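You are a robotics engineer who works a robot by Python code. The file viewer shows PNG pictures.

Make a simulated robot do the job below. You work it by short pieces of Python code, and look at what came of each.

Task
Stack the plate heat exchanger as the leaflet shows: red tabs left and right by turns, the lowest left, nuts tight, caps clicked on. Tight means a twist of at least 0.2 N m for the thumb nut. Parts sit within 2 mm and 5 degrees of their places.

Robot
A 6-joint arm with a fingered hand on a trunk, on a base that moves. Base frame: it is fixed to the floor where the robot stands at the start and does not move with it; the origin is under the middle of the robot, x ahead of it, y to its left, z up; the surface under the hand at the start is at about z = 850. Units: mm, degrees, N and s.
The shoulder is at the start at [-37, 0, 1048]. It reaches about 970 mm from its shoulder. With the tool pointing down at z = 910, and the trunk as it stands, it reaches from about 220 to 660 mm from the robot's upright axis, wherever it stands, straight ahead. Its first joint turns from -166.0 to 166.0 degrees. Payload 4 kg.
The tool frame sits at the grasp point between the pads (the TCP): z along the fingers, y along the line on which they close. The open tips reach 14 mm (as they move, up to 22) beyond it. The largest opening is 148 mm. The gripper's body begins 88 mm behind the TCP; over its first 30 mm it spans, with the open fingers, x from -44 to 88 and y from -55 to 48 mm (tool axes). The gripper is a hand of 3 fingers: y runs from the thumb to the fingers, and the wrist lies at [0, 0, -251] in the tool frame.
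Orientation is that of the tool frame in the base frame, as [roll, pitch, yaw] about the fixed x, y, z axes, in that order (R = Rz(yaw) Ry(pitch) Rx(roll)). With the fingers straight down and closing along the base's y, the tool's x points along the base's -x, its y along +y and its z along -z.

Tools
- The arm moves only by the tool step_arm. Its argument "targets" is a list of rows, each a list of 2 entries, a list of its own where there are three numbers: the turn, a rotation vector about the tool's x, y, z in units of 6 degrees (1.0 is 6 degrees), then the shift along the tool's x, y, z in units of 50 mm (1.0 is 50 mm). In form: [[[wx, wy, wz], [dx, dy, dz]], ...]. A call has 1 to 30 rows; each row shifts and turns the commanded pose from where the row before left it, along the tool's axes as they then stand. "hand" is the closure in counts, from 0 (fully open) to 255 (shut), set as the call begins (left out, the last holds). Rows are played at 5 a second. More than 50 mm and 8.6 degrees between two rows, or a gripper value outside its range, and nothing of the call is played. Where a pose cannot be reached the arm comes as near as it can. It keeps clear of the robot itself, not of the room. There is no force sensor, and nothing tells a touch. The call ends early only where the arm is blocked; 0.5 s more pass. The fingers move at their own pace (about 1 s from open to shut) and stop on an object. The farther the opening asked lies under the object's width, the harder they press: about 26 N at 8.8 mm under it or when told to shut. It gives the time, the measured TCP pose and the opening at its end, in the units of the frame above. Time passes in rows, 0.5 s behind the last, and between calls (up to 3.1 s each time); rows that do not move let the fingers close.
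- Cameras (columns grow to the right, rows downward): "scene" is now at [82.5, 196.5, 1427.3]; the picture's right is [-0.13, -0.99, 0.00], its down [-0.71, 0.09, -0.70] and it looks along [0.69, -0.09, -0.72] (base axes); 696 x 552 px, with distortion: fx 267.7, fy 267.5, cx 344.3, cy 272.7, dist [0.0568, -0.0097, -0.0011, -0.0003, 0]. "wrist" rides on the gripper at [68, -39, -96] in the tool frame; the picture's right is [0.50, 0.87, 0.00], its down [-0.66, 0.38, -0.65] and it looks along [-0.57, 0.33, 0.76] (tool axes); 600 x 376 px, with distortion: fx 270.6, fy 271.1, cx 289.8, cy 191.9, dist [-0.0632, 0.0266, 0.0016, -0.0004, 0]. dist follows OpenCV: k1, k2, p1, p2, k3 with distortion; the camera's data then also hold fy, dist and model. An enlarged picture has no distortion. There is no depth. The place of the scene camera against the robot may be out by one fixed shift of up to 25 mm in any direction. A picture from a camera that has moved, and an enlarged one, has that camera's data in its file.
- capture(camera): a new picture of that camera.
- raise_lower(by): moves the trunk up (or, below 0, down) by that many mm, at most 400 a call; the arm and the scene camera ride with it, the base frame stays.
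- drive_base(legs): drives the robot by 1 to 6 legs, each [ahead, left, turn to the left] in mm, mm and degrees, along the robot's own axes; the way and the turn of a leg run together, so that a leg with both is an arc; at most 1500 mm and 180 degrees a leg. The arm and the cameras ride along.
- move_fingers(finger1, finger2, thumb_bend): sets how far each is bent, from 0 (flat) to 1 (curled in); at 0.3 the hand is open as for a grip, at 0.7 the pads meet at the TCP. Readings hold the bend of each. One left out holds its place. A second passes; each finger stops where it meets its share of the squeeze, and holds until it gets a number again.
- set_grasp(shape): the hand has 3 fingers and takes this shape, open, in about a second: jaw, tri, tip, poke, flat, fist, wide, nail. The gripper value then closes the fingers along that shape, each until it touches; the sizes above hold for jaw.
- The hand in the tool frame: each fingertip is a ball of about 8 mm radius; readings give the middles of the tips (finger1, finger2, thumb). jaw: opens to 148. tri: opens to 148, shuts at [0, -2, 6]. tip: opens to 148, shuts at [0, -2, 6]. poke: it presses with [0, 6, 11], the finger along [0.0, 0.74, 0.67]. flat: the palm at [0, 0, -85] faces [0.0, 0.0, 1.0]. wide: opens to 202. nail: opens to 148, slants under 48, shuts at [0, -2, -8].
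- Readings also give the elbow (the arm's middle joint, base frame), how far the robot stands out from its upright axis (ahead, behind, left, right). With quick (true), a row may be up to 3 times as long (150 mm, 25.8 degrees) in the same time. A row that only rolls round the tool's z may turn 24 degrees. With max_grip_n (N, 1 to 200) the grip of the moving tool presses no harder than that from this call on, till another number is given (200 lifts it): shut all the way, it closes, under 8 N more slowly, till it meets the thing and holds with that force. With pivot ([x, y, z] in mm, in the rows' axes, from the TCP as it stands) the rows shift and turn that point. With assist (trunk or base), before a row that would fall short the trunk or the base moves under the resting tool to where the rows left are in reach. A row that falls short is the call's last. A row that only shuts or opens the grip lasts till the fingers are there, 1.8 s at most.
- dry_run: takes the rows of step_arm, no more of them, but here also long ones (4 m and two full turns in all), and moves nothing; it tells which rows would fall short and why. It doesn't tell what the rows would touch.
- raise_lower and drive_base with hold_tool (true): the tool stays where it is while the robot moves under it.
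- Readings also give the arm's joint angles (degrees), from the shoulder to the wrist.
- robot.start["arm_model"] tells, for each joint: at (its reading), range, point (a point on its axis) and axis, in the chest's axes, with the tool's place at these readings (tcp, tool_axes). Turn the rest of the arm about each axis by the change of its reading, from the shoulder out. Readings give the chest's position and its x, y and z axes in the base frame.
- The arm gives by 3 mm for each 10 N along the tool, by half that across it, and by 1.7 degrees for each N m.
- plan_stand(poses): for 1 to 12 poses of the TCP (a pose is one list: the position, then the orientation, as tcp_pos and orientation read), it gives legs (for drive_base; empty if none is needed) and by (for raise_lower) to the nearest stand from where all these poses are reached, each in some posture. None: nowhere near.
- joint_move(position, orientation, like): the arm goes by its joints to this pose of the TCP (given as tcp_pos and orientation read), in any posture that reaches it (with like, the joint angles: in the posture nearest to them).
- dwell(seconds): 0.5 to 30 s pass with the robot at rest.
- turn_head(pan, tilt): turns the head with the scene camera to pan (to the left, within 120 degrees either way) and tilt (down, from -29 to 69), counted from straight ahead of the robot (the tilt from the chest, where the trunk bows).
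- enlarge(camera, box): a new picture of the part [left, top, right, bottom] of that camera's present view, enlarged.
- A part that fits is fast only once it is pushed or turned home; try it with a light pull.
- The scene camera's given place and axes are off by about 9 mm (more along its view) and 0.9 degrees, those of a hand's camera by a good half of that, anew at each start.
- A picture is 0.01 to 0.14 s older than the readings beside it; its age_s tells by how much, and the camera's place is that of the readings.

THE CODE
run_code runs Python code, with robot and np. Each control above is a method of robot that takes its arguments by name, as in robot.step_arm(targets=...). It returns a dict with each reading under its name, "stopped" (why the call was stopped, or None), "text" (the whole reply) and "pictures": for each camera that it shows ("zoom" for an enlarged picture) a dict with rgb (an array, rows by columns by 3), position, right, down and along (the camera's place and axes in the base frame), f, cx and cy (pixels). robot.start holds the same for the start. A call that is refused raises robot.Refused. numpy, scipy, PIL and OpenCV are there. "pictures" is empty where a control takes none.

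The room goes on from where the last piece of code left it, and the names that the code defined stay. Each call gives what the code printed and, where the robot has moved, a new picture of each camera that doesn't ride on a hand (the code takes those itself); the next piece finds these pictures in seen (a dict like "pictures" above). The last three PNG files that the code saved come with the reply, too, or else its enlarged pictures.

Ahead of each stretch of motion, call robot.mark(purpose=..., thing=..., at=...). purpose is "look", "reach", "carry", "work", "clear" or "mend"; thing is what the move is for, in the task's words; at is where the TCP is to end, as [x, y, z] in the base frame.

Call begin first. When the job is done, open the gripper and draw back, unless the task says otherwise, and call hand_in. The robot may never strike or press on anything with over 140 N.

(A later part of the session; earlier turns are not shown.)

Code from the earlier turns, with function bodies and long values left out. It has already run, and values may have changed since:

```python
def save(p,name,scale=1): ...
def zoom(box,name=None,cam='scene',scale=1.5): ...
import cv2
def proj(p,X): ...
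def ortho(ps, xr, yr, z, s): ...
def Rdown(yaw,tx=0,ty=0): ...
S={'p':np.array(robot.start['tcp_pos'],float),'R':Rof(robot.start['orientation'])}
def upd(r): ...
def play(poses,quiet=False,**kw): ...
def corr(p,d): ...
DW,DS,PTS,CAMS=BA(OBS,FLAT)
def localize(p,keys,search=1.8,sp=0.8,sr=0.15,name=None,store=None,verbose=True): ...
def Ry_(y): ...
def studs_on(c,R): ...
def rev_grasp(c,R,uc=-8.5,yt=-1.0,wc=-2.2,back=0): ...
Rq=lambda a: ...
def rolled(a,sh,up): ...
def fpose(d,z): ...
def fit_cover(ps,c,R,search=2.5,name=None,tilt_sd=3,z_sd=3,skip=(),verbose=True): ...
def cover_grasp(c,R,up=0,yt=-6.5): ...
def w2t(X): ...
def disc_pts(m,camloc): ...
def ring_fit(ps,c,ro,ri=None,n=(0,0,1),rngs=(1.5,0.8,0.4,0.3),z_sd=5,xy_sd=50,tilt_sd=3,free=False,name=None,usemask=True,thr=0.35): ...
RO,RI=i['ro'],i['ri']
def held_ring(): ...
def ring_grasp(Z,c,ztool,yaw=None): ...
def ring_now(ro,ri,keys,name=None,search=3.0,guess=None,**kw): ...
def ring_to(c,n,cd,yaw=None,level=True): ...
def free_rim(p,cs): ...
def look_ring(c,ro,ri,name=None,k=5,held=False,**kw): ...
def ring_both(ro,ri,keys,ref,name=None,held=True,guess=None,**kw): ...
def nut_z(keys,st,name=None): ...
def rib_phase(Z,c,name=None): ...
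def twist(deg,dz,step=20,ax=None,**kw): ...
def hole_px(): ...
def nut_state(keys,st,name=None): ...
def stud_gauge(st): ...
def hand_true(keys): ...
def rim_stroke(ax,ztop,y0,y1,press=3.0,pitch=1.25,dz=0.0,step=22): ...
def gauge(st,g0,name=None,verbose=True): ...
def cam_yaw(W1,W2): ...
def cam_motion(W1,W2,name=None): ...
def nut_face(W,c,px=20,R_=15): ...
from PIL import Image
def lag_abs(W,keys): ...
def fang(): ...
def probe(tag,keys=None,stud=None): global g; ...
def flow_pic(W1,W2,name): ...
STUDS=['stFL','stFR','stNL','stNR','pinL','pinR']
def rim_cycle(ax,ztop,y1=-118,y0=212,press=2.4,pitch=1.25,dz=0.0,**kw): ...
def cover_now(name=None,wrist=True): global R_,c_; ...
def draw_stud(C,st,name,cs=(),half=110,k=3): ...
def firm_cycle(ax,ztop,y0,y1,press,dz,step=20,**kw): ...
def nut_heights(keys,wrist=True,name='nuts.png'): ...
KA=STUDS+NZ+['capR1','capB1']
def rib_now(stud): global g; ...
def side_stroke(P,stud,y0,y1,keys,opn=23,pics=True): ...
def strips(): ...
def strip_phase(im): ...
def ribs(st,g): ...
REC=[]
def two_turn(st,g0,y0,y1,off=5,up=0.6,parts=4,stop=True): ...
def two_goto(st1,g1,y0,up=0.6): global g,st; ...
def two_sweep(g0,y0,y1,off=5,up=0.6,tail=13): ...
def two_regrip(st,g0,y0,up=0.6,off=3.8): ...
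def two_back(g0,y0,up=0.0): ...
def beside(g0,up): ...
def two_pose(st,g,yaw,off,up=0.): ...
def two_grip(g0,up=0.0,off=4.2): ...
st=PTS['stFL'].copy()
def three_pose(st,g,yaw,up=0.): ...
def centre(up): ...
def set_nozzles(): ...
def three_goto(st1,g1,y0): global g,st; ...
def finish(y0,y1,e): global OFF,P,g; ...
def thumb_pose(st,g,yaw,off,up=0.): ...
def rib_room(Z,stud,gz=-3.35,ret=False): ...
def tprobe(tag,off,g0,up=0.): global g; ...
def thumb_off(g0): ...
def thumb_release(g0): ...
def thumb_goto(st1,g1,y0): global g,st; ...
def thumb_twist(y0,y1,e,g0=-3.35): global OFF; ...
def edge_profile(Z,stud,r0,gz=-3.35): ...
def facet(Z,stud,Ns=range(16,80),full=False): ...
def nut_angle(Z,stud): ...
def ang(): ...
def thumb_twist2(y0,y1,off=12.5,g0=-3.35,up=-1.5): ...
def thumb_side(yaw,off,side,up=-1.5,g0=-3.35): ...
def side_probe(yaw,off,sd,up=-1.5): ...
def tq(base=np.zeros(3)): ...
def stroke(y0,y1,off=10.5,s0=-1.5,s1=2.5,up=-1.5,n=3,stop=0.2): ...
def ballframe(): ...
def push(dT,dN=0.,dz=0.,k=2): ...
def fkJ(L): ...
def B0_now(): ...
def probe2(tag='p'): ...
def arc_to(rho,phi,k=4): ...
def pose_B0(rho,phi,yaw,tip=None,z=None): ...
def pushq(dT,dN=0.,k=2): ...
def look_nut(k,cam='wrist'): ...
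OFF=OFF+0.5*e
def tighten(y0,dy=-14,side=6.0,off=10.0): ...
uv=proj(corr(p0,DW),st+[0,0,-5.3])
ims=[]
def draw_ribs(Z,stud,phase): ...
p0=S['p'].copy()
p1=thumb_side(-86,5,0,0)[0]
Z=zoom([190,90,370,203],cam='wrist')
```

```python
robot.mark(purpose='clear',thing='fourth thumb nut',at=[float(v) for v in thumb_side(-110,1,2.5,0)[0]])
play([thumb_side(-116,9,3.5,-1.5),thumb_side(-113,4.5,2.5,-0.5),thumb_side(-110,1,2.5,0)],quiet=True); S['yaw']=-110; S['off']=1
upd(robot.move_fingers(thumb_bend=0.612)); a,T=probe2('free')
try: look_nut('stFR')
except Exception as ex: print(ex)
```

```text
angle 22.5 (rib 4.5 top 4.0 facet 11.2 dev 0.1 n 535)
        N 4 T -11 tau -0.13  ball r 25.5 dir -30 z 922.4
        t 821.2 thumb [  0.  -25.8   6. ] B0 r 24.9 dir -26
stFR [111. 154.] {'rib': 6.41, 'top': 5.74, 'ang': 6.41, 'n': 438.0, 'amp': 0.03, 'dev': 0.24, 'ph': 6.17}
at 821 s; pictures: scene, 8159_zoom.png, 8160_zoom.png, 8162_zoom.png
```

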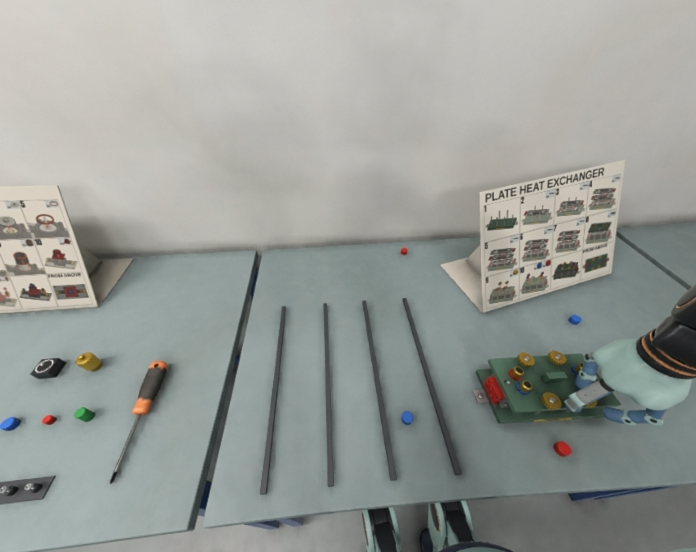

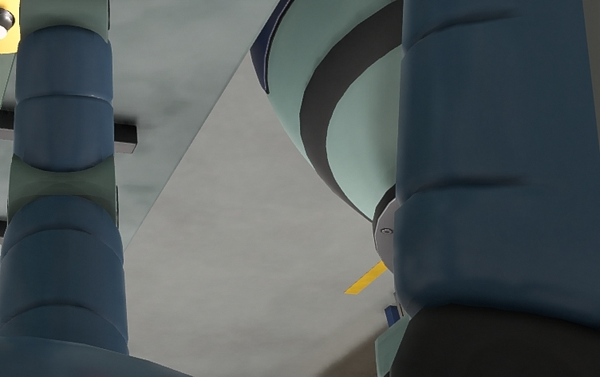

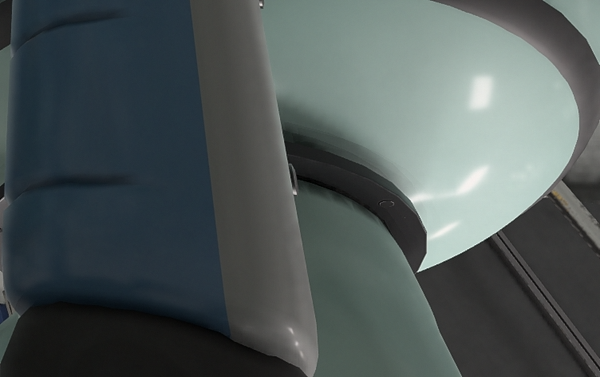

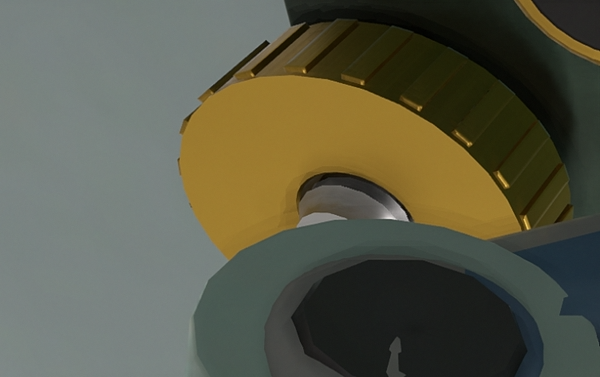

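```python
robot.mark(purpose='mend',thing='fourth thumb nut',at=[float(v) for v in thumb_side(-118,13,5,-2.5)[0]])
play([thumb_side(-102,2,0,0),thumb_side(-94,3,-0.5,0),thumb_side(-86,3,-1,-0.6)],quiet=True)
upd(robot.move_fingers(thumb_bend=0.68)); S['yaw']=-86; probe2('shut')
play([thumb_side(-88,8,-1,-1.5),thumb_side(-94,11.5,-0.5,-2),thumb_side(-100,12.5,0,-2.5),thumb_side(-106,13,0.6,-2.5),thumb_side(-112,13,1.5,-2.5),thumb_side(-118,13,3,-2.5),thumb_side(-118,13,4.5,-2.5)],quiet=True); S['yaw']=-118; S['off']=13; a,T=probe2('turn')
if T<0.42 and T>0.3:
    play([thumb_side(-118,13,5.8,-2.5)],quiet=True); a,T=probe2('push')
Z=zoom([190,90,370,203],cam='wrist'); save(Z,'z.png',2)
```

```text
angle 24.7 (rib 6.7 top 6.6 facet 2.3 dev -0.1 n 350)
        N 28 T -9 tau -0.10  ball r 15.4 dir 4 z 922.6
        t 823.5 thumb [ -0.4 -14.2   6.2] B0 r 11.3 dir 11
        angle 16.1 (rib 16.1 top 14.2 facet 4.6 dev 0.2 n 430)
        N 36 T 38 tau 0.44  ball r 12.8 dir -22 z 919.7
        t 825.4 thumb [  0.4 -20.9  10.3] B0 r 9.3 dir -60
at 831 s; pictures: scene, z.png
```

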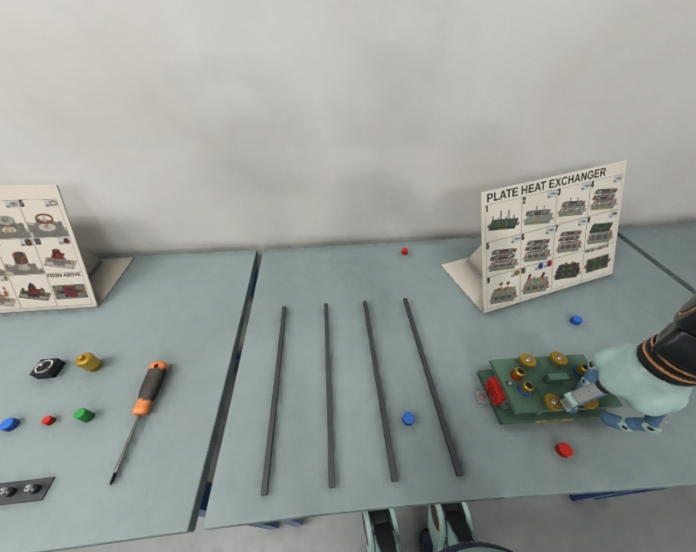

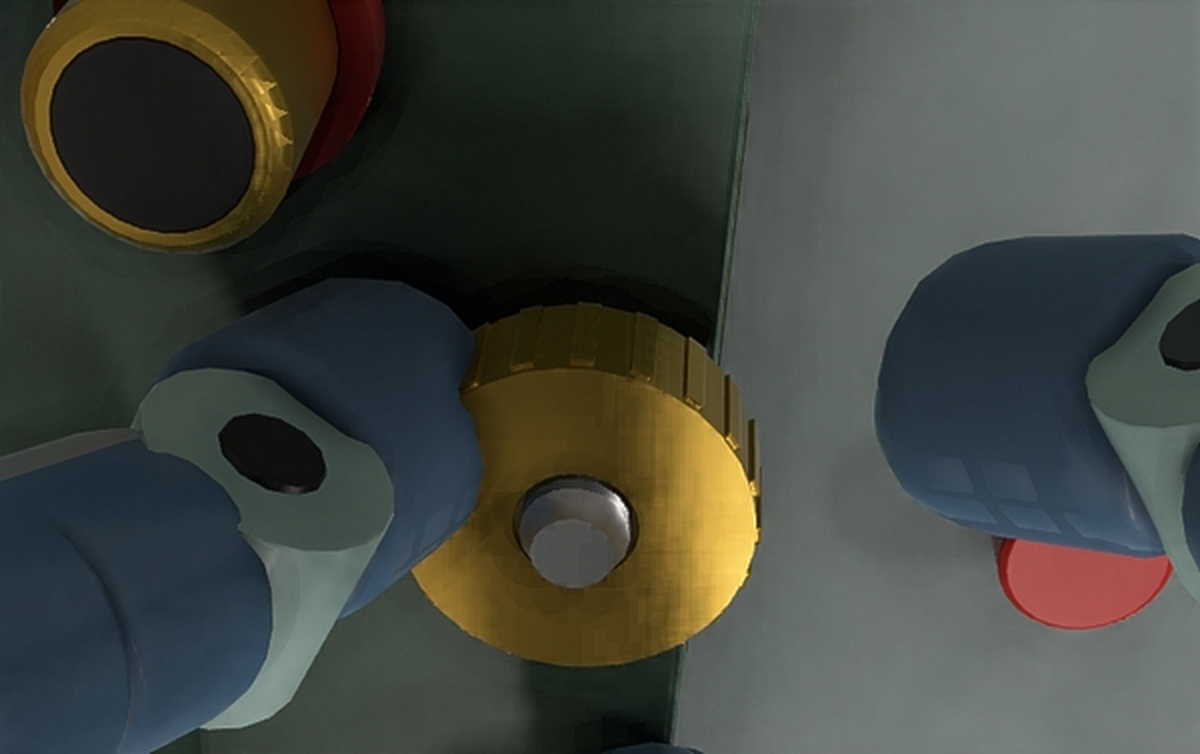

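```python
robot.mark(purpose='work',thing='fourth thumb nut',at=[float(v) for v in thumb_side(-118,13,5.8,-2.5)[0]])
play([thumb_side(-118,13,5.8,-2.5),thumb_side(-118,13,5.8,-2.5)],quiet=True); probe2('push')
robot.mark(purpose='clear',thing='fourth thumb nut',at=[float(v) for v in thumb_side(-118,2,1.2,5)[0]])
play([thumb_side(-118,13,1.5,-1.5)],quiet=True)
upd(robot.move_fingers(thumb_bend=0.625)); probe2('slack')
play([thumb_side(-118,8,1.0,0),thumb_side(-118,4,1.0,2),thumb_side(-118,1,1.2,6)],quiet=True); probe2('free')
```

```text
angle 16.2 (rib 16.2 top 14.3 facet 4.6 dev 0.4 n 429)
        N 37 T 47 tau 0.54  ball r 12.6 dir -24 z 921.3
        t 831.3 thumb [  0.7 -20.5   8.7] B0 r 9.9 dir -69
        angle 25.6 (rib 7.6 top 6.2 facet 3.0 dev 0.1 n 295)
        N 32 T -11 tau -0.13  ball r 15.6 dir -45 z 922.3
        t 835.1 thumb [  0.  -23.8   6.5] B0 r 10.9 dir -36
        angle 27.5 (rib 9.5 top 8.3 facet 4.8 dev 0.2 n 442)
        N -4 T -10 tau -0.11  ball r 20.5 dir -35 z 926.5
        t 836.2 thumb [ -0.1 -22.1   7. ] B0 r 21.1 dir -31
at 836 s; pictures: scene, 8265_zoom.png, 8266_zoom.png, 8267_zoom.png
```

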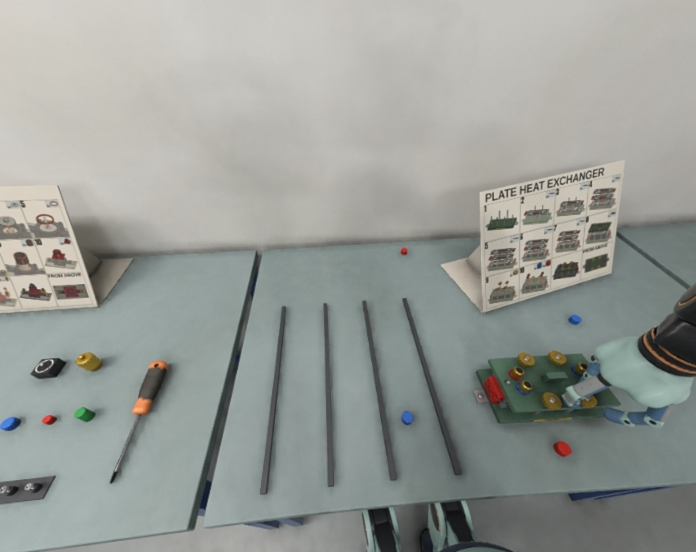

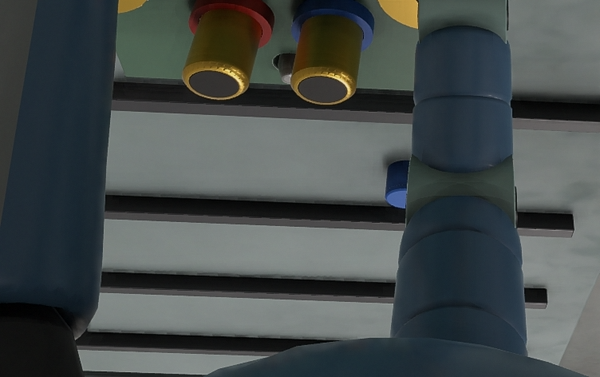

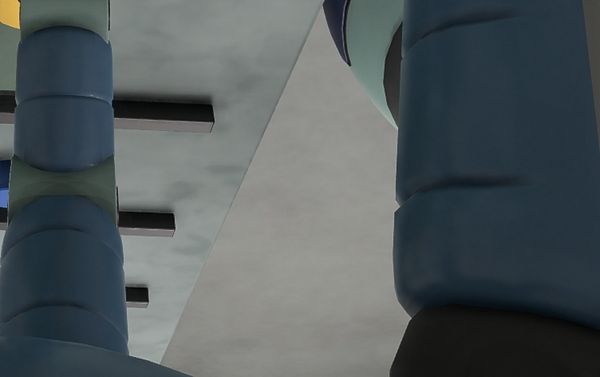

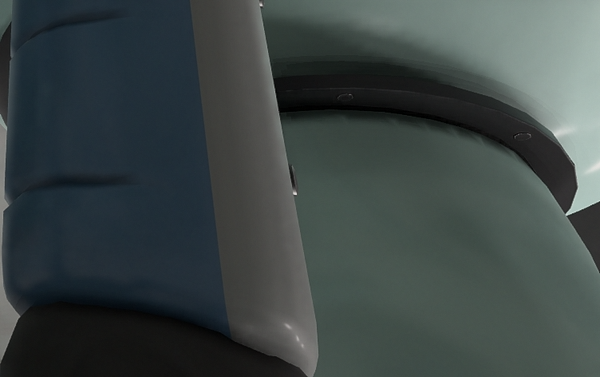

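```python
robot.mark(purpose='mend',thing='fourth thumb nut',at=[float(v) for v in thumb_side(-118,13,6,-2.5)[0]])
play([thumb_side(-110,0,0,5),thumb_side(-102,0.5,-1,2),thumb_side(-99,3,-1.3,-1.2)],quiet=True)
upd(robot.move_fingers(thumb_bend=0.68)); S['yaw']=-99; probe2('shut')
play([thumb_side(-102,8,-1,-2),thumb_side(-107,12,0,-2.5),thumb_side(-113,13,1.5,-2.5),thumb_side(-118,13,3.5,-2.5),thumb_side(-118,13,6,-2.5),thumb_side(-118,13,7,-2.5)],quiet=True); S['yaw']=-118; S['off']=13; a,T=probe2('turn')
n,t=ballframe(); d=np.degrees(np.arctan2(n[1],n[0]))
if T>0.4 and d>-30:
    robot.mark(purpose='clear',thing='fourth thumb nut',at=[float(v) for v in thumb_side(-118,0,-1,0)[0]])
    play([thumb_side(-118,13,2,-2.5),thumb_side(-118,10,-0.7,-2.2),thumb_side(-118,6,-1,-1.8)],quiet=True); probe2('ease')
```

```text
angle 16.7 (rib 16.7 top 16.1 facet 5.5 dev -0.1 n 322)
        N 21 T -6 tau -0.06  ball r 15.8 dir -9 z 922.7
        t 838.5 thumb [  0.5 -15.6   5.3] B0 r 12.6 dir -5
        angle 16.1 (rib 16.1 top 14.3 facet 4.6 dev 0.2 n 425)
        N 37 T 51 tau 0.59  ball r 13.1 dir -24 z 920.7
        t 840.0 thumb [  0.2 -21.1   9.4] B0 r 10.8 dir -70
        angle 16.1 (rib 16.1 top 14.6 facet 4.7 dev 0.2 n 424)
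        N 21 T 9 tau 0.10  ball r 12.8 dir -15 z 921.8
        t 843.4 thumb [  0.1 -15.7   7.2] B0 r 9.7 dir -23
at 843 s; pictures: scene, 8327_zoom.png, 8328_zoom.png, 8329_zoom.png
```

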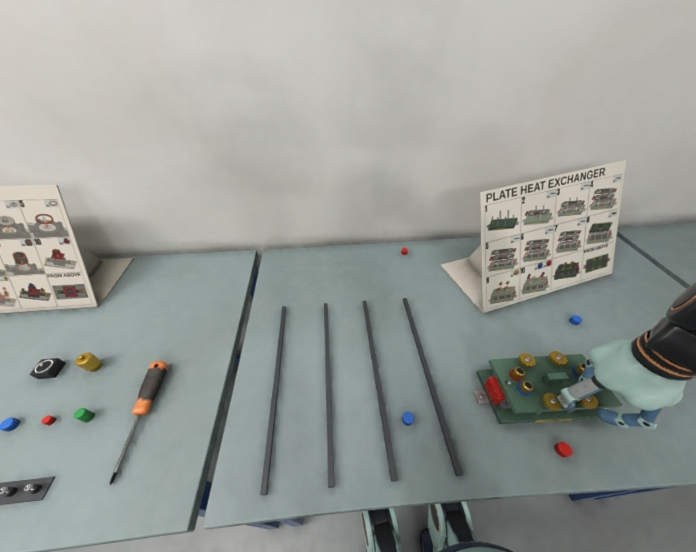

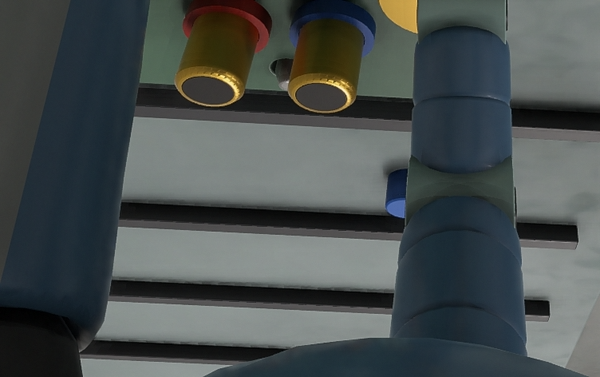

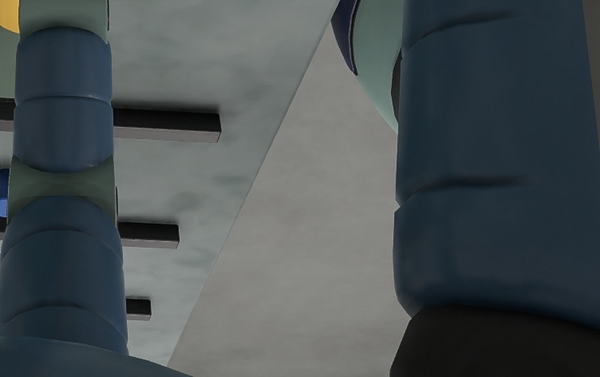

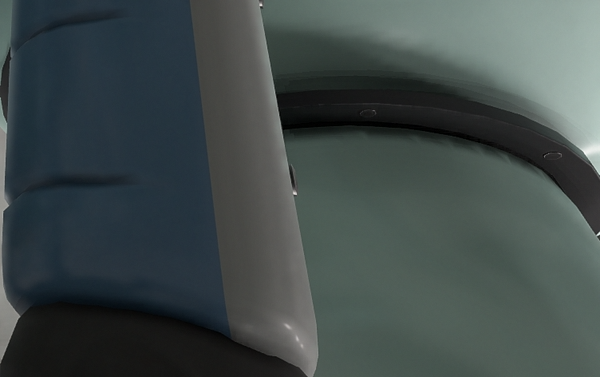

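```python
play([thumb_side(-118,2.5,-1.2,-1),thumb_side(-118,0,-1.4,0)],quiet=True)
upd(robot.move_fingers(thumb_bend=0.62)); a,T=probe2('free'); print(gauge(st,-3.4))
```

```text
angle 16.2 (rib 16.2 top 15.6 facet 4.8 dev 0.1 n 555)
        N -4 T -11 tau -0.13  ball r 23.6 dir -29 z 922.8
        t 845.4 thumb [  0.2 -24.2   6. ] B0 r 24.2 dir -25
  gauge -3.26 (43/50, stud 1.2) stud in tool [ 0.5  0.4 -0.9] yaw cmd -118.0 cam -118.88 ribs in hand 17.4 in room 16.3 tips [[23.9, 14.1, 5.3], [-24.6, 13.7, 5.8], [0.2, -24.2, 6.0]]
-3.2629010563535985
at 845 s; pictures: scene, 8350_zoom.png, 8351_zoom.png, 8353_zoom.png
```

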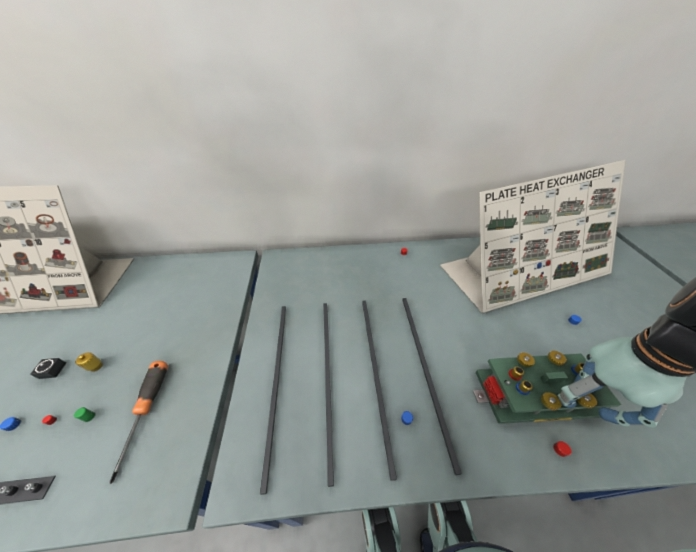

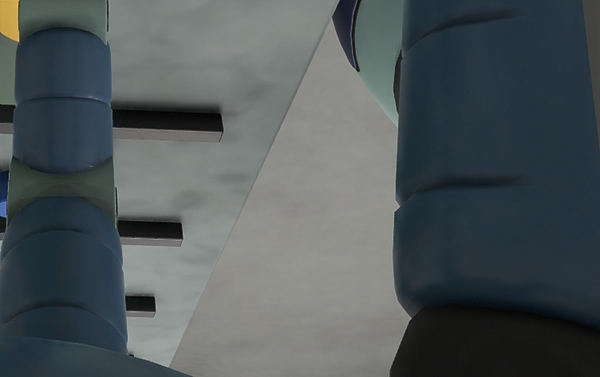

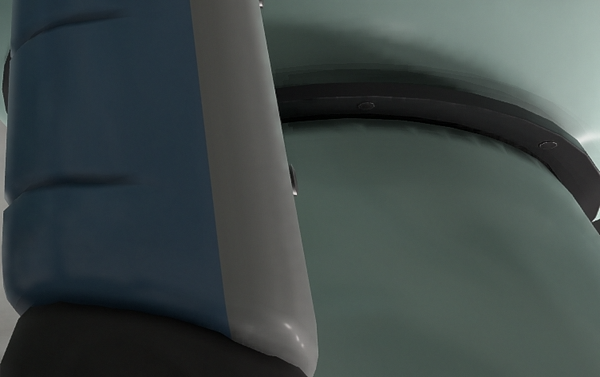

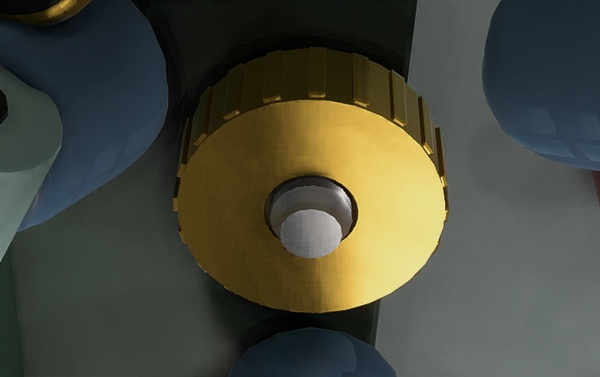

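```python
robot.mark(purpose='reach',thing='second thumb nut',at=[float(v) for v in thumb_pose(PTS['stNL'],-3.35,-80,0)[0]])
OFF=OFF+np.array([-0.6,-0.7,0])
e=thumb_goto(PTS['stNL'],-3.35,-80); a=ang(); print(e,OFF)
W=REC[-1]['W']; C=localize(corr(W,DW),KA,search=3.5,sp=1.5,sr=0.5,verbose=False); S['C']=C
save(W,'w_now.png',0.6)
for k in('stFL','stFR','stNR'):
    try: look_nut(k)
    except Exception as ex: print(k,ex)
```

```text
above  yaw -80 give out 1.6 lag -0.4 up -0.2 (read -0.9 2.1 -0.9) twist cam -0.94 read -0.9 room 8.6 thumb [ -0.1 -23.    6.4]
        angle 62.6 (rib 8.6 top 9.2 facet 6.4 dev -0.1 n 543)
[ 1.67 -0.14 -0.21] [ 1.24 -1.4  -2.54]
stFL [141.  56.] {'rib': 3.81, 'top': 2.65, 'ang': 57.81, 'n': 514.0, 'amp': 0.03, 'dev': 0.62, 'ph': 0.94}
stFR [ 226. -118.] {'rib': 13.47, 'top': 4.37, 'ang': nan, 'n': 0.0, 'amp': 0.0, 'dev': nan, 'ph': nan}
stNR [387.  72.] {'rib': 15.71, 'top': 16.22, 'ang': 15.71, 'n': 503.0, 'amp': 0.03, 'dev': -0.01, 'ph': 4.46}
at 847 s; pictures: scene, w_now.png
```

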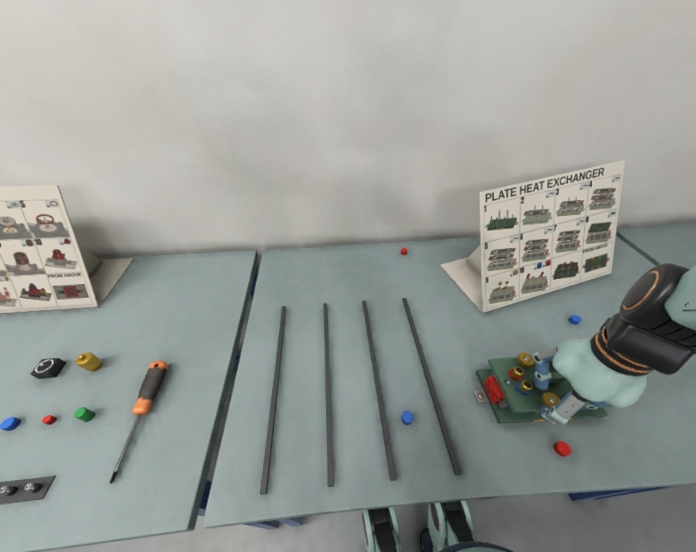

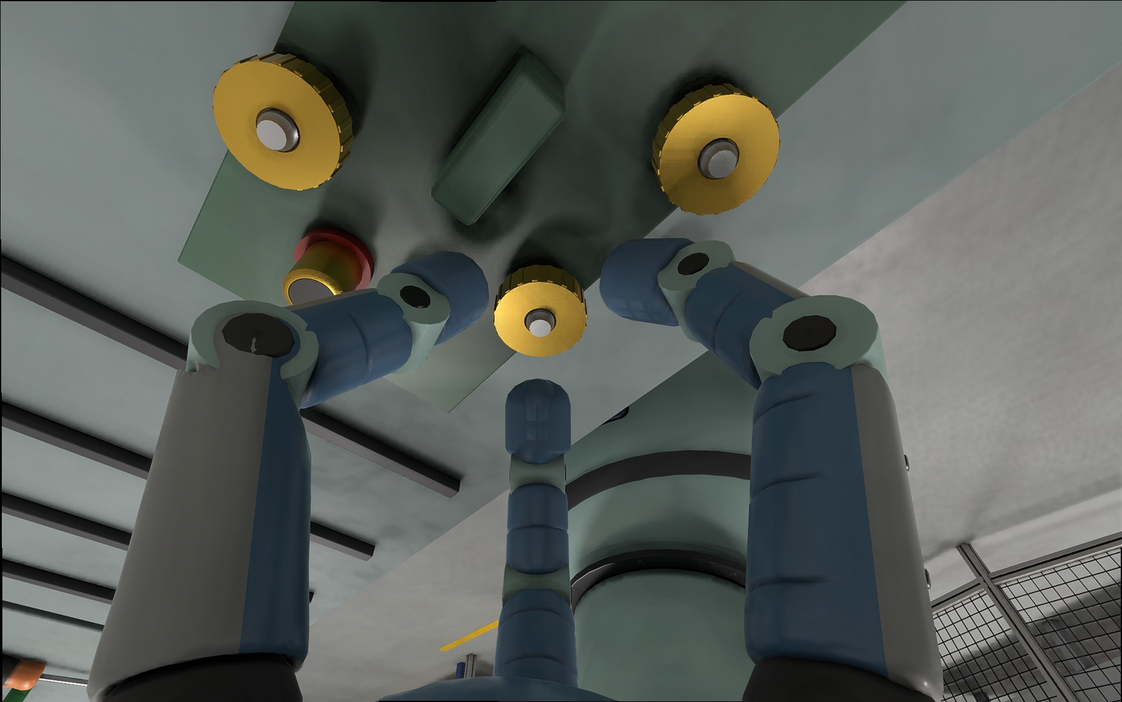

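```python
def rib_phase(C,stud):
    best=None
    for d in([0,0],[1,0],[-1,0],[0,1],[0,-1]):
        a=ring_fit([C],stud+[*d,-3.4],RO,RI,rngs=(1.5,0.7),z_sd=0.02,tilt_sd=0.05)
        if best is None or a[2]['inl']>best[2]['inl']: best=a
    c=best[0]; a0=np.degrees(np.arctan2(*(C['position']-c)[1::-1])); a=np.arange(-27,27,0.125); zz=np.linspace(-7.2,-1.0,32); A,Zz=np.meshgrid(np.radians(a0+a),zz)
    uv=proj(C,c+np.stack([13.25*np.cos(A),13.25*np.sin(A),Zz],-1)).astype(np.float32); h,w=C['rgb'].shape[:2]
    if uv[...,0].min()<2 or uv[...,1].min()<2 or uv[...,0].max()>w-3 or uv[...,1].max()>h-3: return None
    im=cv2.remap(C['rgb'],uv[...,0],uv[...,1],cv2.INTER_CUBIC); f=im.astype(float)
    if (f[...,2]>0.7*f[...,0]).mean()>0.2: return None
    return (a0+strip_phase(im))%18
for i in list(range(63,144)):
    a=REC[i]
    if 'W' not in a: continue
    k0=min(['stFL','stFR','stNL','stNR'],key=lambda k:np.linalg.norm(PTS[k][:2]-a['p'][:2]))
    C=localize(corr(a['W'],DW),STUDS,search=3.5,sp=1.5,sr=0.5,verbose=False); out=[]
    for k in ['stFL','stFR','stNL','stNR']:
        r=None
        if k!=k0:
            u=proj(C,PTS[k]); 
            if 100<u[0]<1770 and 100<u[1]<1100:
                try: r=rib_phase(C,PTS[k])
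                except Exception as ex: r=None
        out.append('  .  ' if r is None else '%5.1f'%r)
    print(i,k0,'%-6s'%a['tag'],' '.join(out))
```

```text
63 stNR free     .     6.8   .     .  
64 stNL above   11.7   .     .    15.9
65 stNL shut    12.5   .     .    16.3
66 stNL turn    12.7   .     .    16.1
67 stNL turn    12.8   .     .    16.1
68 stNL turn    12.9   .     .     .  
69 stNL turn    12.9   .     .     .  
70 stNL back    12.8   .     .    16.1
71 stNL back    12.9   .     .    16.3
72 stNL back    12.9   .     .    16.6
73 stNL turn    13.4   .     .     .  
74 stNL free    13.0   .     .     8.6
75 stFL above    .     7.7   9.0   .  
76 stFL shut     .     7.5   8.9  16.9
77 stFL turn     .     8.1   9.3   .  
78 stFL turn     .     .     9.1   .  
79 stFL turn     .     .     .     0.3
80 stFL free     .     .     .    17.8
81 stFL back     .     8.7   9.9   .  
82 stFL shut     .     9.7   9.6  18.0
83 stFL turn     .    10.0   9.8   .  
84 stFL turn     .     .     9.5   .  
85 stFL turn     .     .     .     1.8
86 stFL free     .     .     .     0.5
87 stFL shut     .    10.0   9.9   1.0
88 stFL turn     .    10.3   9.9   .  
89 stFL turn     .     .     9.9   .  
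90 stFL turn     .     .    10.0   .  
91 stFL side     .     .    10.1   .  
92 stFL side     .     .    10.1   .  
93 stFL side     .     .    10.0   .  
94 stFL side     .     .     9.8   .  
95 stFL side     .     .    10.2   .  
96 stFL side     .     .    10.3   .  
97 stFL free     .     .     .     2.9
98 stFR above   12.9   .     .     2.8
99 stFR shut    13.0   .     .     2.8
100 stFR turn    13.6   .     .     2.6
101 stFR turn     .     .     .     2.5
102 stFR push    12.5   .     .     2.5
103 stFR push    13.1   .     .     2.7
104 stFR push     .     .     .     2.5
105 stFR again    .     .     .     2.5
106 stFR p        .     .     .     2.5
107 stFR p        .     .     .     2.5
108 stFR p        .     .     .     2.5
109 stFR p       13.1   .     .     2.4
110 stFR p       13.2   .     .     2.9
111 stFR p       13.6   .     .     2.8
112 stFR p       14.0   .     .     3.9
113 stFR p       13.7   .     .     3.5
114 stFR p       13.4   .     .     3.3
115 stFR p       13.3   .     .     3.6
116 stFR p       13.9   .     .     3.7
117 stFR p       12.5   .     .     3.6
118 stFR p        .     .     .     3.6
119 stFR p        .     .     .     3.5
120 stFR p        .     .     .     3.4
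121 stFR p        .     .     .     3.4
122 stFR p        .     .     .     3.3
123 stFR p       13.0   .     .     3.6
124 stFR free    13.0   .     .     3.4
125 stNR above    .     6.1  10.1   .  
126 stNR shut    13.4   6.4   9.4   .  
127 stNR twist    .     6.4   9.1   .  
128 stNR open     .     6.2   9.3   .  
129 stNR shut    15.2   6.1   8.9   .  
130 stNR turn     .     5.8   .     .  
131 stNR push     .     6.3   .     .  
132 stNR push     .     6.2   .     .  
133 stNR free     .     6.3   .     .  
134 stNR shut    16.3   5.9   8.9   .  
135 stNR turn     .     6.4   .     .  
136 stNR push     .     6.2   .     .  
137 stNR slack    .     6.4   .     .  
138 stNR free     .     6.5   .     .  
139 stNR shut     .     6.0   8.8   .  
140 stNR turn     .     6.0   .     .  
141 stNR ease     .     5.9   .     .  
142 stNR free     2.8   6.4   .     .  
143 stNL above    3.0   .     .    15.9
at 847 s; pictures: none, as the robot has not moved
```

```python
C=S['C']
for z in (934,):
    im=ortho([C],(355,460),(70,200),z,7)
    im=np.clip(im.astype(float)*1.6,0,255).astype(np.uint8).copy()
    for x in range(360,461,10): cv2.line(im,(0,int((460-x)*7)),(12,int((460-x)*7)),(255,255,0),1); cv2.putText(im,str(x),(14,int((460-x)*7)+4),0,0.4,(255,255,0),1)
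    for y in range(70,201,10): cv2.line(im,(int((200-y)*7),0),(int((200-y)*7),12),(255,255,0),1); cv2.putText(im,str(y),(int((200-y)*7)-12,24),0,0.4,(255,255,0),1)
    Image.fromarray(im).save('o.png')
```

```text
at 847 s; pictures: o.png
```

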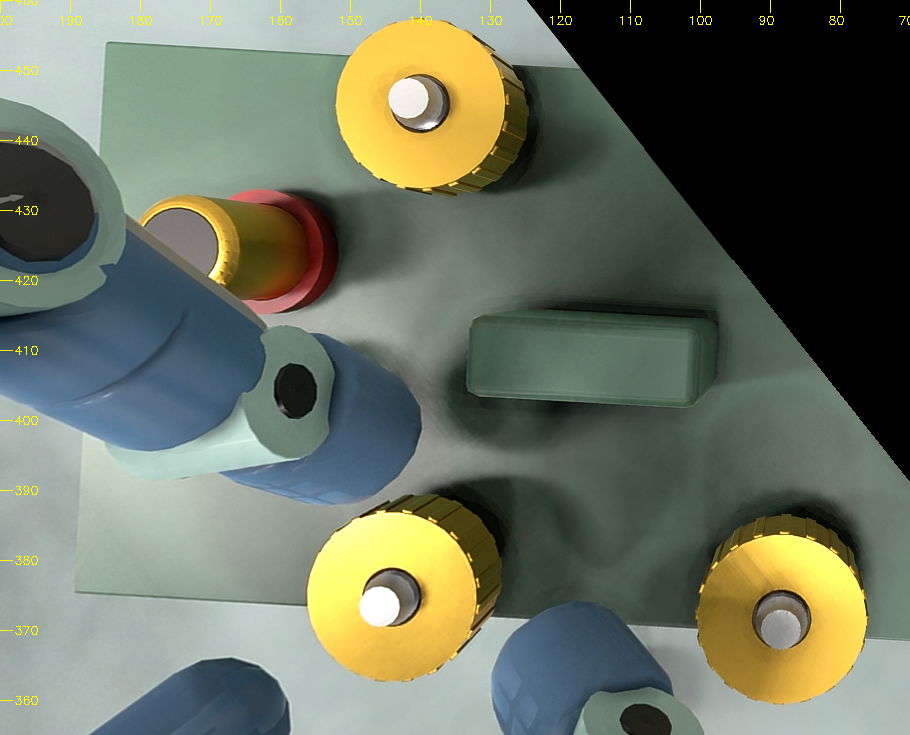

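```python
OFF=OFF+0.6*e
robot.mark(purpose='work',thing='second thumb nut',at=[float(v) for v in thumb_side(-80,12.5,4,-2.5)[0]])
play([thumb_side(-79,0,0,4),thumb_side(-78,1,-1.5,1),thumb_side(-77,3,-3.3,-1.2)],quiet=True); S['yaw']=-77; S['off']=3; probe2('down')
upd(robot.move_fingers(thumb_bend=0.68)); probe2('shut')
play([thumb_side(-77,8,-2.5,-2),thumb_side(-78,12,-1,-2.5),thumb_side(-80,12.5,1,-2.5)],quiet=True); S['yaw']=-80; S['off']=12.5; a,T=probe2('load')
Z=zoom([190,90,370,203],cam='wrist'); save(Z,'z.png',2)
```

```text
angle 62.8 (rib 8.8 top 9.3 facet 6.5 dev 0.0 n 528)
        N 11 T -11 tau -0.13  ball r 21.8 dir 18 z 921.3
        t 848.3 thumb [ -0.1 -23.    6.4] B0 r 20.3 dir 23
        angle 62.3 (rib 8.3 top 8.6 facet 6.3 dev -0.2 n 443)
        N 23 T 3 tau 0.03  ball r 15.8 dir 31 z 920.9
        t 849.6 thumb [ -0.2 -14.9   7.3] B0 r 12.4 dir 29
        angle 62.6 (rib 8.6 top 8.7 facet 6.5 dev -0.1 n 444)
        N 51 T 21 tau 0.25  ball r 15.0 dir 33 z 921.2
        t 851.2 thumb [ -0.9 -20.5   8.4] B0 r 8.0 dir 9
at 851 s; pictures: scene, z.png
```

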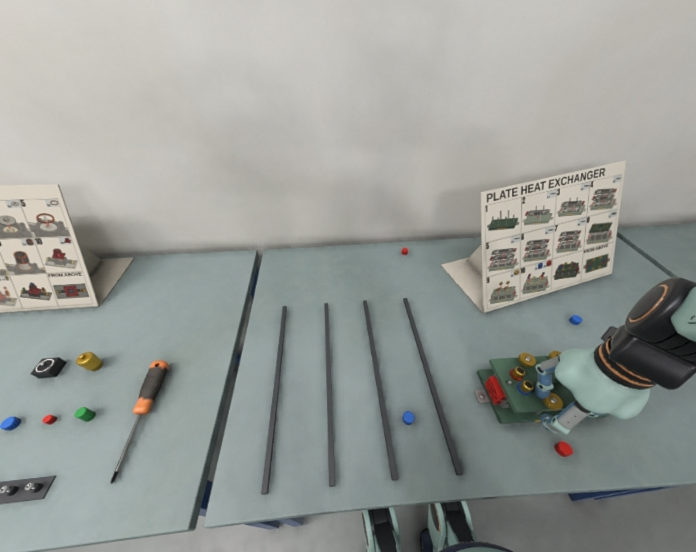

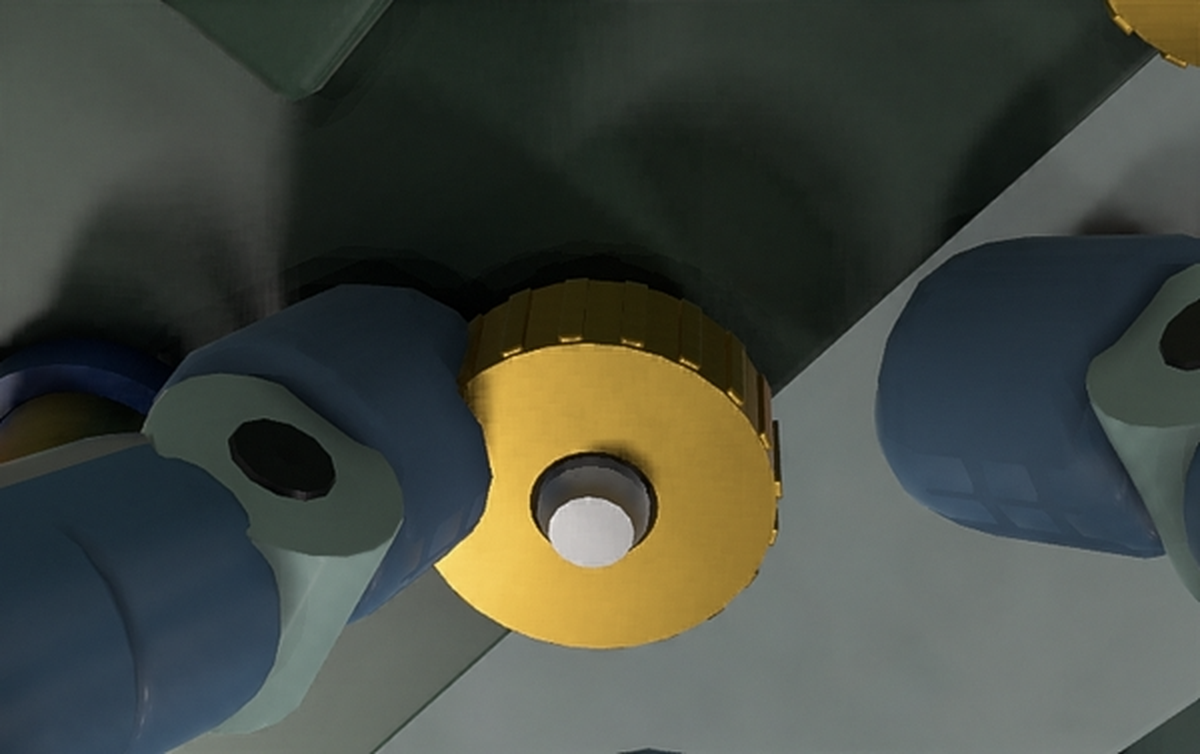

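```python
robot.mark(purpose='work',thing='second thumb nut',at=[float(v) for v in thumb_side(-80,12.5,5,-2.5)[0]])
play([thumb_side(-80,12.5,3,-2.5),thumb_side(-80,12.5,5,-2.5),thumb_side(-80,12.5,5,-2.5)],quiet=True); a,T=probe2('push')
n,t=ballframe(); d=np.degrees(np.arctan2(n[1],n[0]))
if T>0.42 and d>18:
    robot.mark(purpose='clear',thing='second thumb nut',at=[float(v) for v in thumb_side(-80,0,-1.8,0)[0]])
    play([thumb_side(-80,12,1,-2.5),thumb_side(-80,8,-1.3,-2),thumb_side(-80,3.5,-1.8,-1),thumb_side(-80,1,-2,0)],quiet=True); probe2('ease')
    upd(robot.move_fingers(thumb_bend=0.618)); probe2('free')
    for k in('stFL','stNR'): look_nut(k)
```

```text
angle 62.5 (rib 8.5 top 8.6 facet 6.4 dev -0.2 n 445)
        N 55 T 45 tau 0.52  ball r 14.2 dir 32 z 921.4
        t 852.2 thumb [ -0.9 -20.5   8.4] B0 r 9.0 dir -17
        angle 62.3 (rib 8.3 top 8.6 facet 6.3 dev -0.2 n 428)
        N 17 T 9 tau 0.11  ball r 15.2 dir 25 z 922.6
        t 855.5 thumb [  0.1 -13.5   5.7] B0 r 12.6 dir 19
        angle 62.7 (rib 8.7 top 9.1 facet 6.5 dev -0.1 n 541)
        N 8 T -4 tau -0.05  ball r 24.9 dir 12 z 921.7
        t 856.6 thumb [  0.5 -24.7   6.8] B0 r 23.7 dir 14
stFL [123.  54.] {'rib': 5.27, 'top': 5.73, 'ang': 59.27, 'n': 484.0, 'amp': 0.02, 'dev': -0.83, 'ph': 3.85}
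stNR [391.  73.] {'rib': 16.67, 'top': 16.92, 'ang': 16.67, 'n': 495.0, 'amp': 0.02, 'dev': -0.0, 'ph': 5.43}
at 857 s; pictures: scene, 8503_zoom.png, 8505_zoom.png, 8507_zoom.png
```

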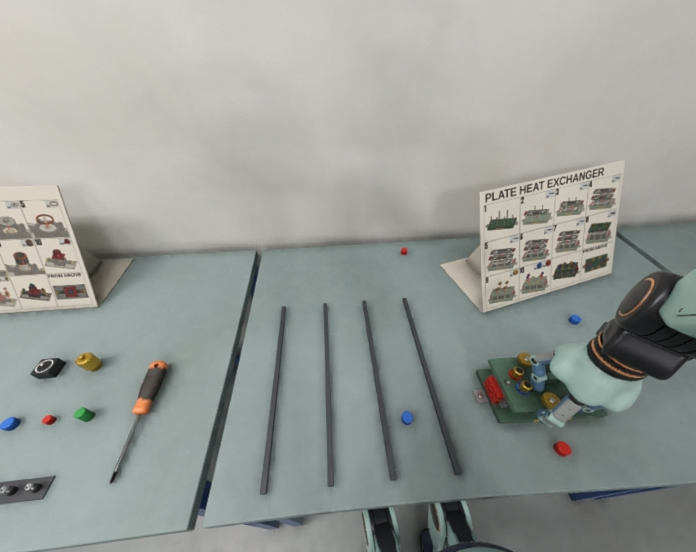

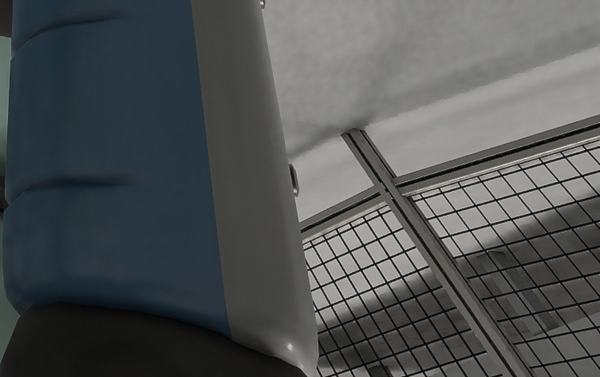

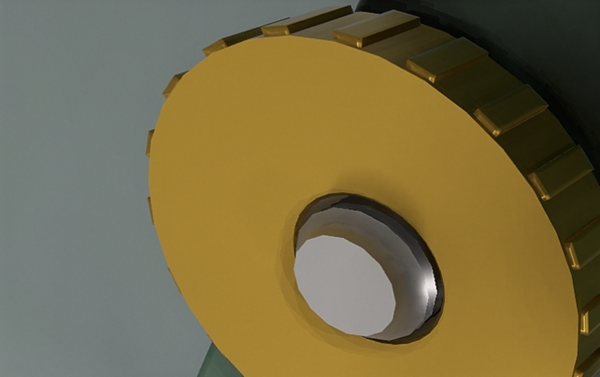

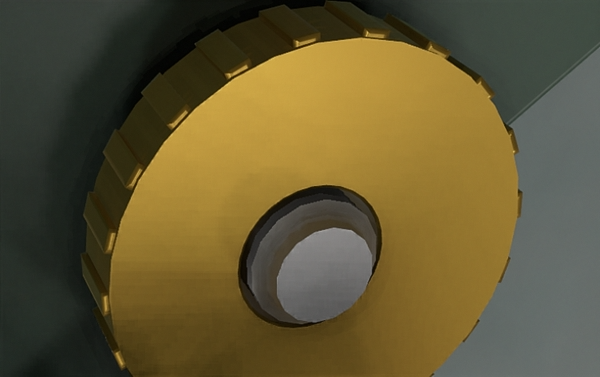

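```python
robot.mark(purpose='mend',thing='third thumb nut',at=[float(v) for v in thumb_pose(PTS['stFL'],-3.35,57,0)[0]])
e=thumb_goto(PTS['stFL'],-3.35,57); a=ang(); print(e,OFF)
OFF=OFF+0.6*e
play([thumb_side(57,0,-0.5,4),thumb_side(57,1,-1.5,1),thumb_side(57,3,-2.5,-0.7)],quiet=True); S['yaw']=57; S['off']=3; probe2('down')
```

```text
above  yaw 57 give out 0.7 lag -1.3 up 0.0 (read 1.4 -1.1 1.0) twist cam -1.12 read -1.0 room 6.2 thumb [  0.5 -24.7   6.8]
        angle 60.2 (rib 6.2 top 6.5 facet 3.7 dev 0.3 n 381)
[0.12 1.42 0.  ] [ 2.24 -1.48 -2.67]
        angle 60.1 (rib 6.1 top 6.3 facet 3.8 dev 0.0 n 351)
        N 3 T 1 tau 0.01  ball r 22.2 dir 153 z 921.5
        t 860.4 thumb [  0.5 -24.7   6.8] B0 r 21.8 dir 152
at 860 s; pictures: scene, 8546_zoom.png, 8547_zoom.png, 8548_zoom.png
```

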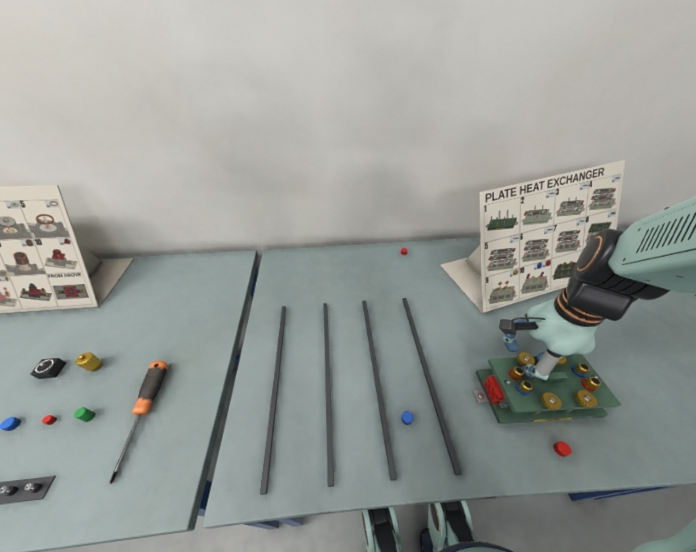

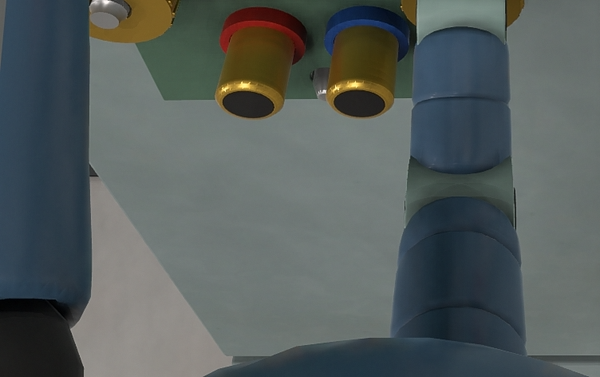

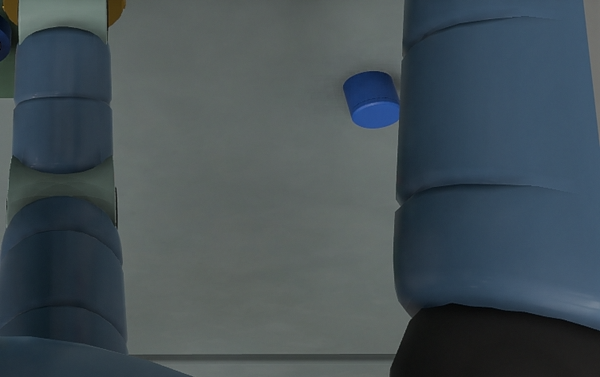

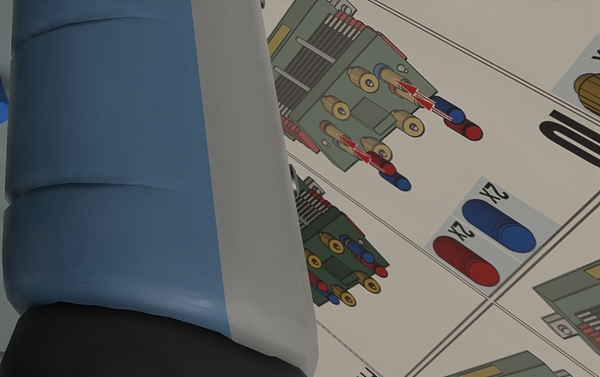

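```python
robot.mark(purpose='mend',thing='third thumb nut',at=[float(v) for v in thumb_side(50,12.5,6.5,-1.5)[0]])
upd(robot.move_fingers(thumb_bend=0.68)); probe2('shut')
play([thumb_side(56,8,-2,-1.2),thumb_side(53,12,0,-1.5),thumb_side(50,12.5,3,-1.5),thumb_side(50,12.5,6,-1.5),thumb_side(50,12.5,6.5,-1.5)],quiet=True); S['yaw']=50; S['off']=12.5; a,T=probe2('push')
Z=zoom([190,90,370,203],cam='wrist'); save(Z,'z.png',2)
n,t=ballframe(); d=np.degrees(np.arctan2(n[1],n[0]))
if T>0.42 and d>141:
    robot.mark(purpose='clear',thing='third thumb nut',at=[float(v) for v in thumb_side(50,1,-0.5,0)[0]])
    play([thumb_side(50,12,2,-1.5),thumb_side(50,8,0.3,-1.2),thumb_side(50,4,0,-0.6),thumb_side(50,2,-0.3,0)],quiet=True); probe2('ease')
```

```text
angle 52.5 (rib 16.5 top 16.5 facet 7.2 dev 0.3 n 195)
        N 27 T 4 tau 0.05  ball r 15.1 dir 163 z 923.9
        t 861.7 thumb [  0.1 -13.7   4.8] B0 r 11.0 dir 160
        angle 48.7 (rib 12.7 top 12.9 facet 4.0 dev -0.3 n 143)
        N 51 T 51 tau 0.58  ball r 14.6 dir 147 z 921.3
        t 863.2 thumb [  0.2 -20.4   9.1] B0 r 10.4 dir 100
        angle 48.6 (rib 12.6 top 12.8 facet 3.1 dev 0.5 n 149)
        N 29 T 9 tau 0.10  ball r 13.7 dir 152 z 922.9
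        t 864.7 thumb [ -0.3 -11.5   5.5] B0 r 9.5 dir 144
at 865 s; pictures: scene, z.png
```

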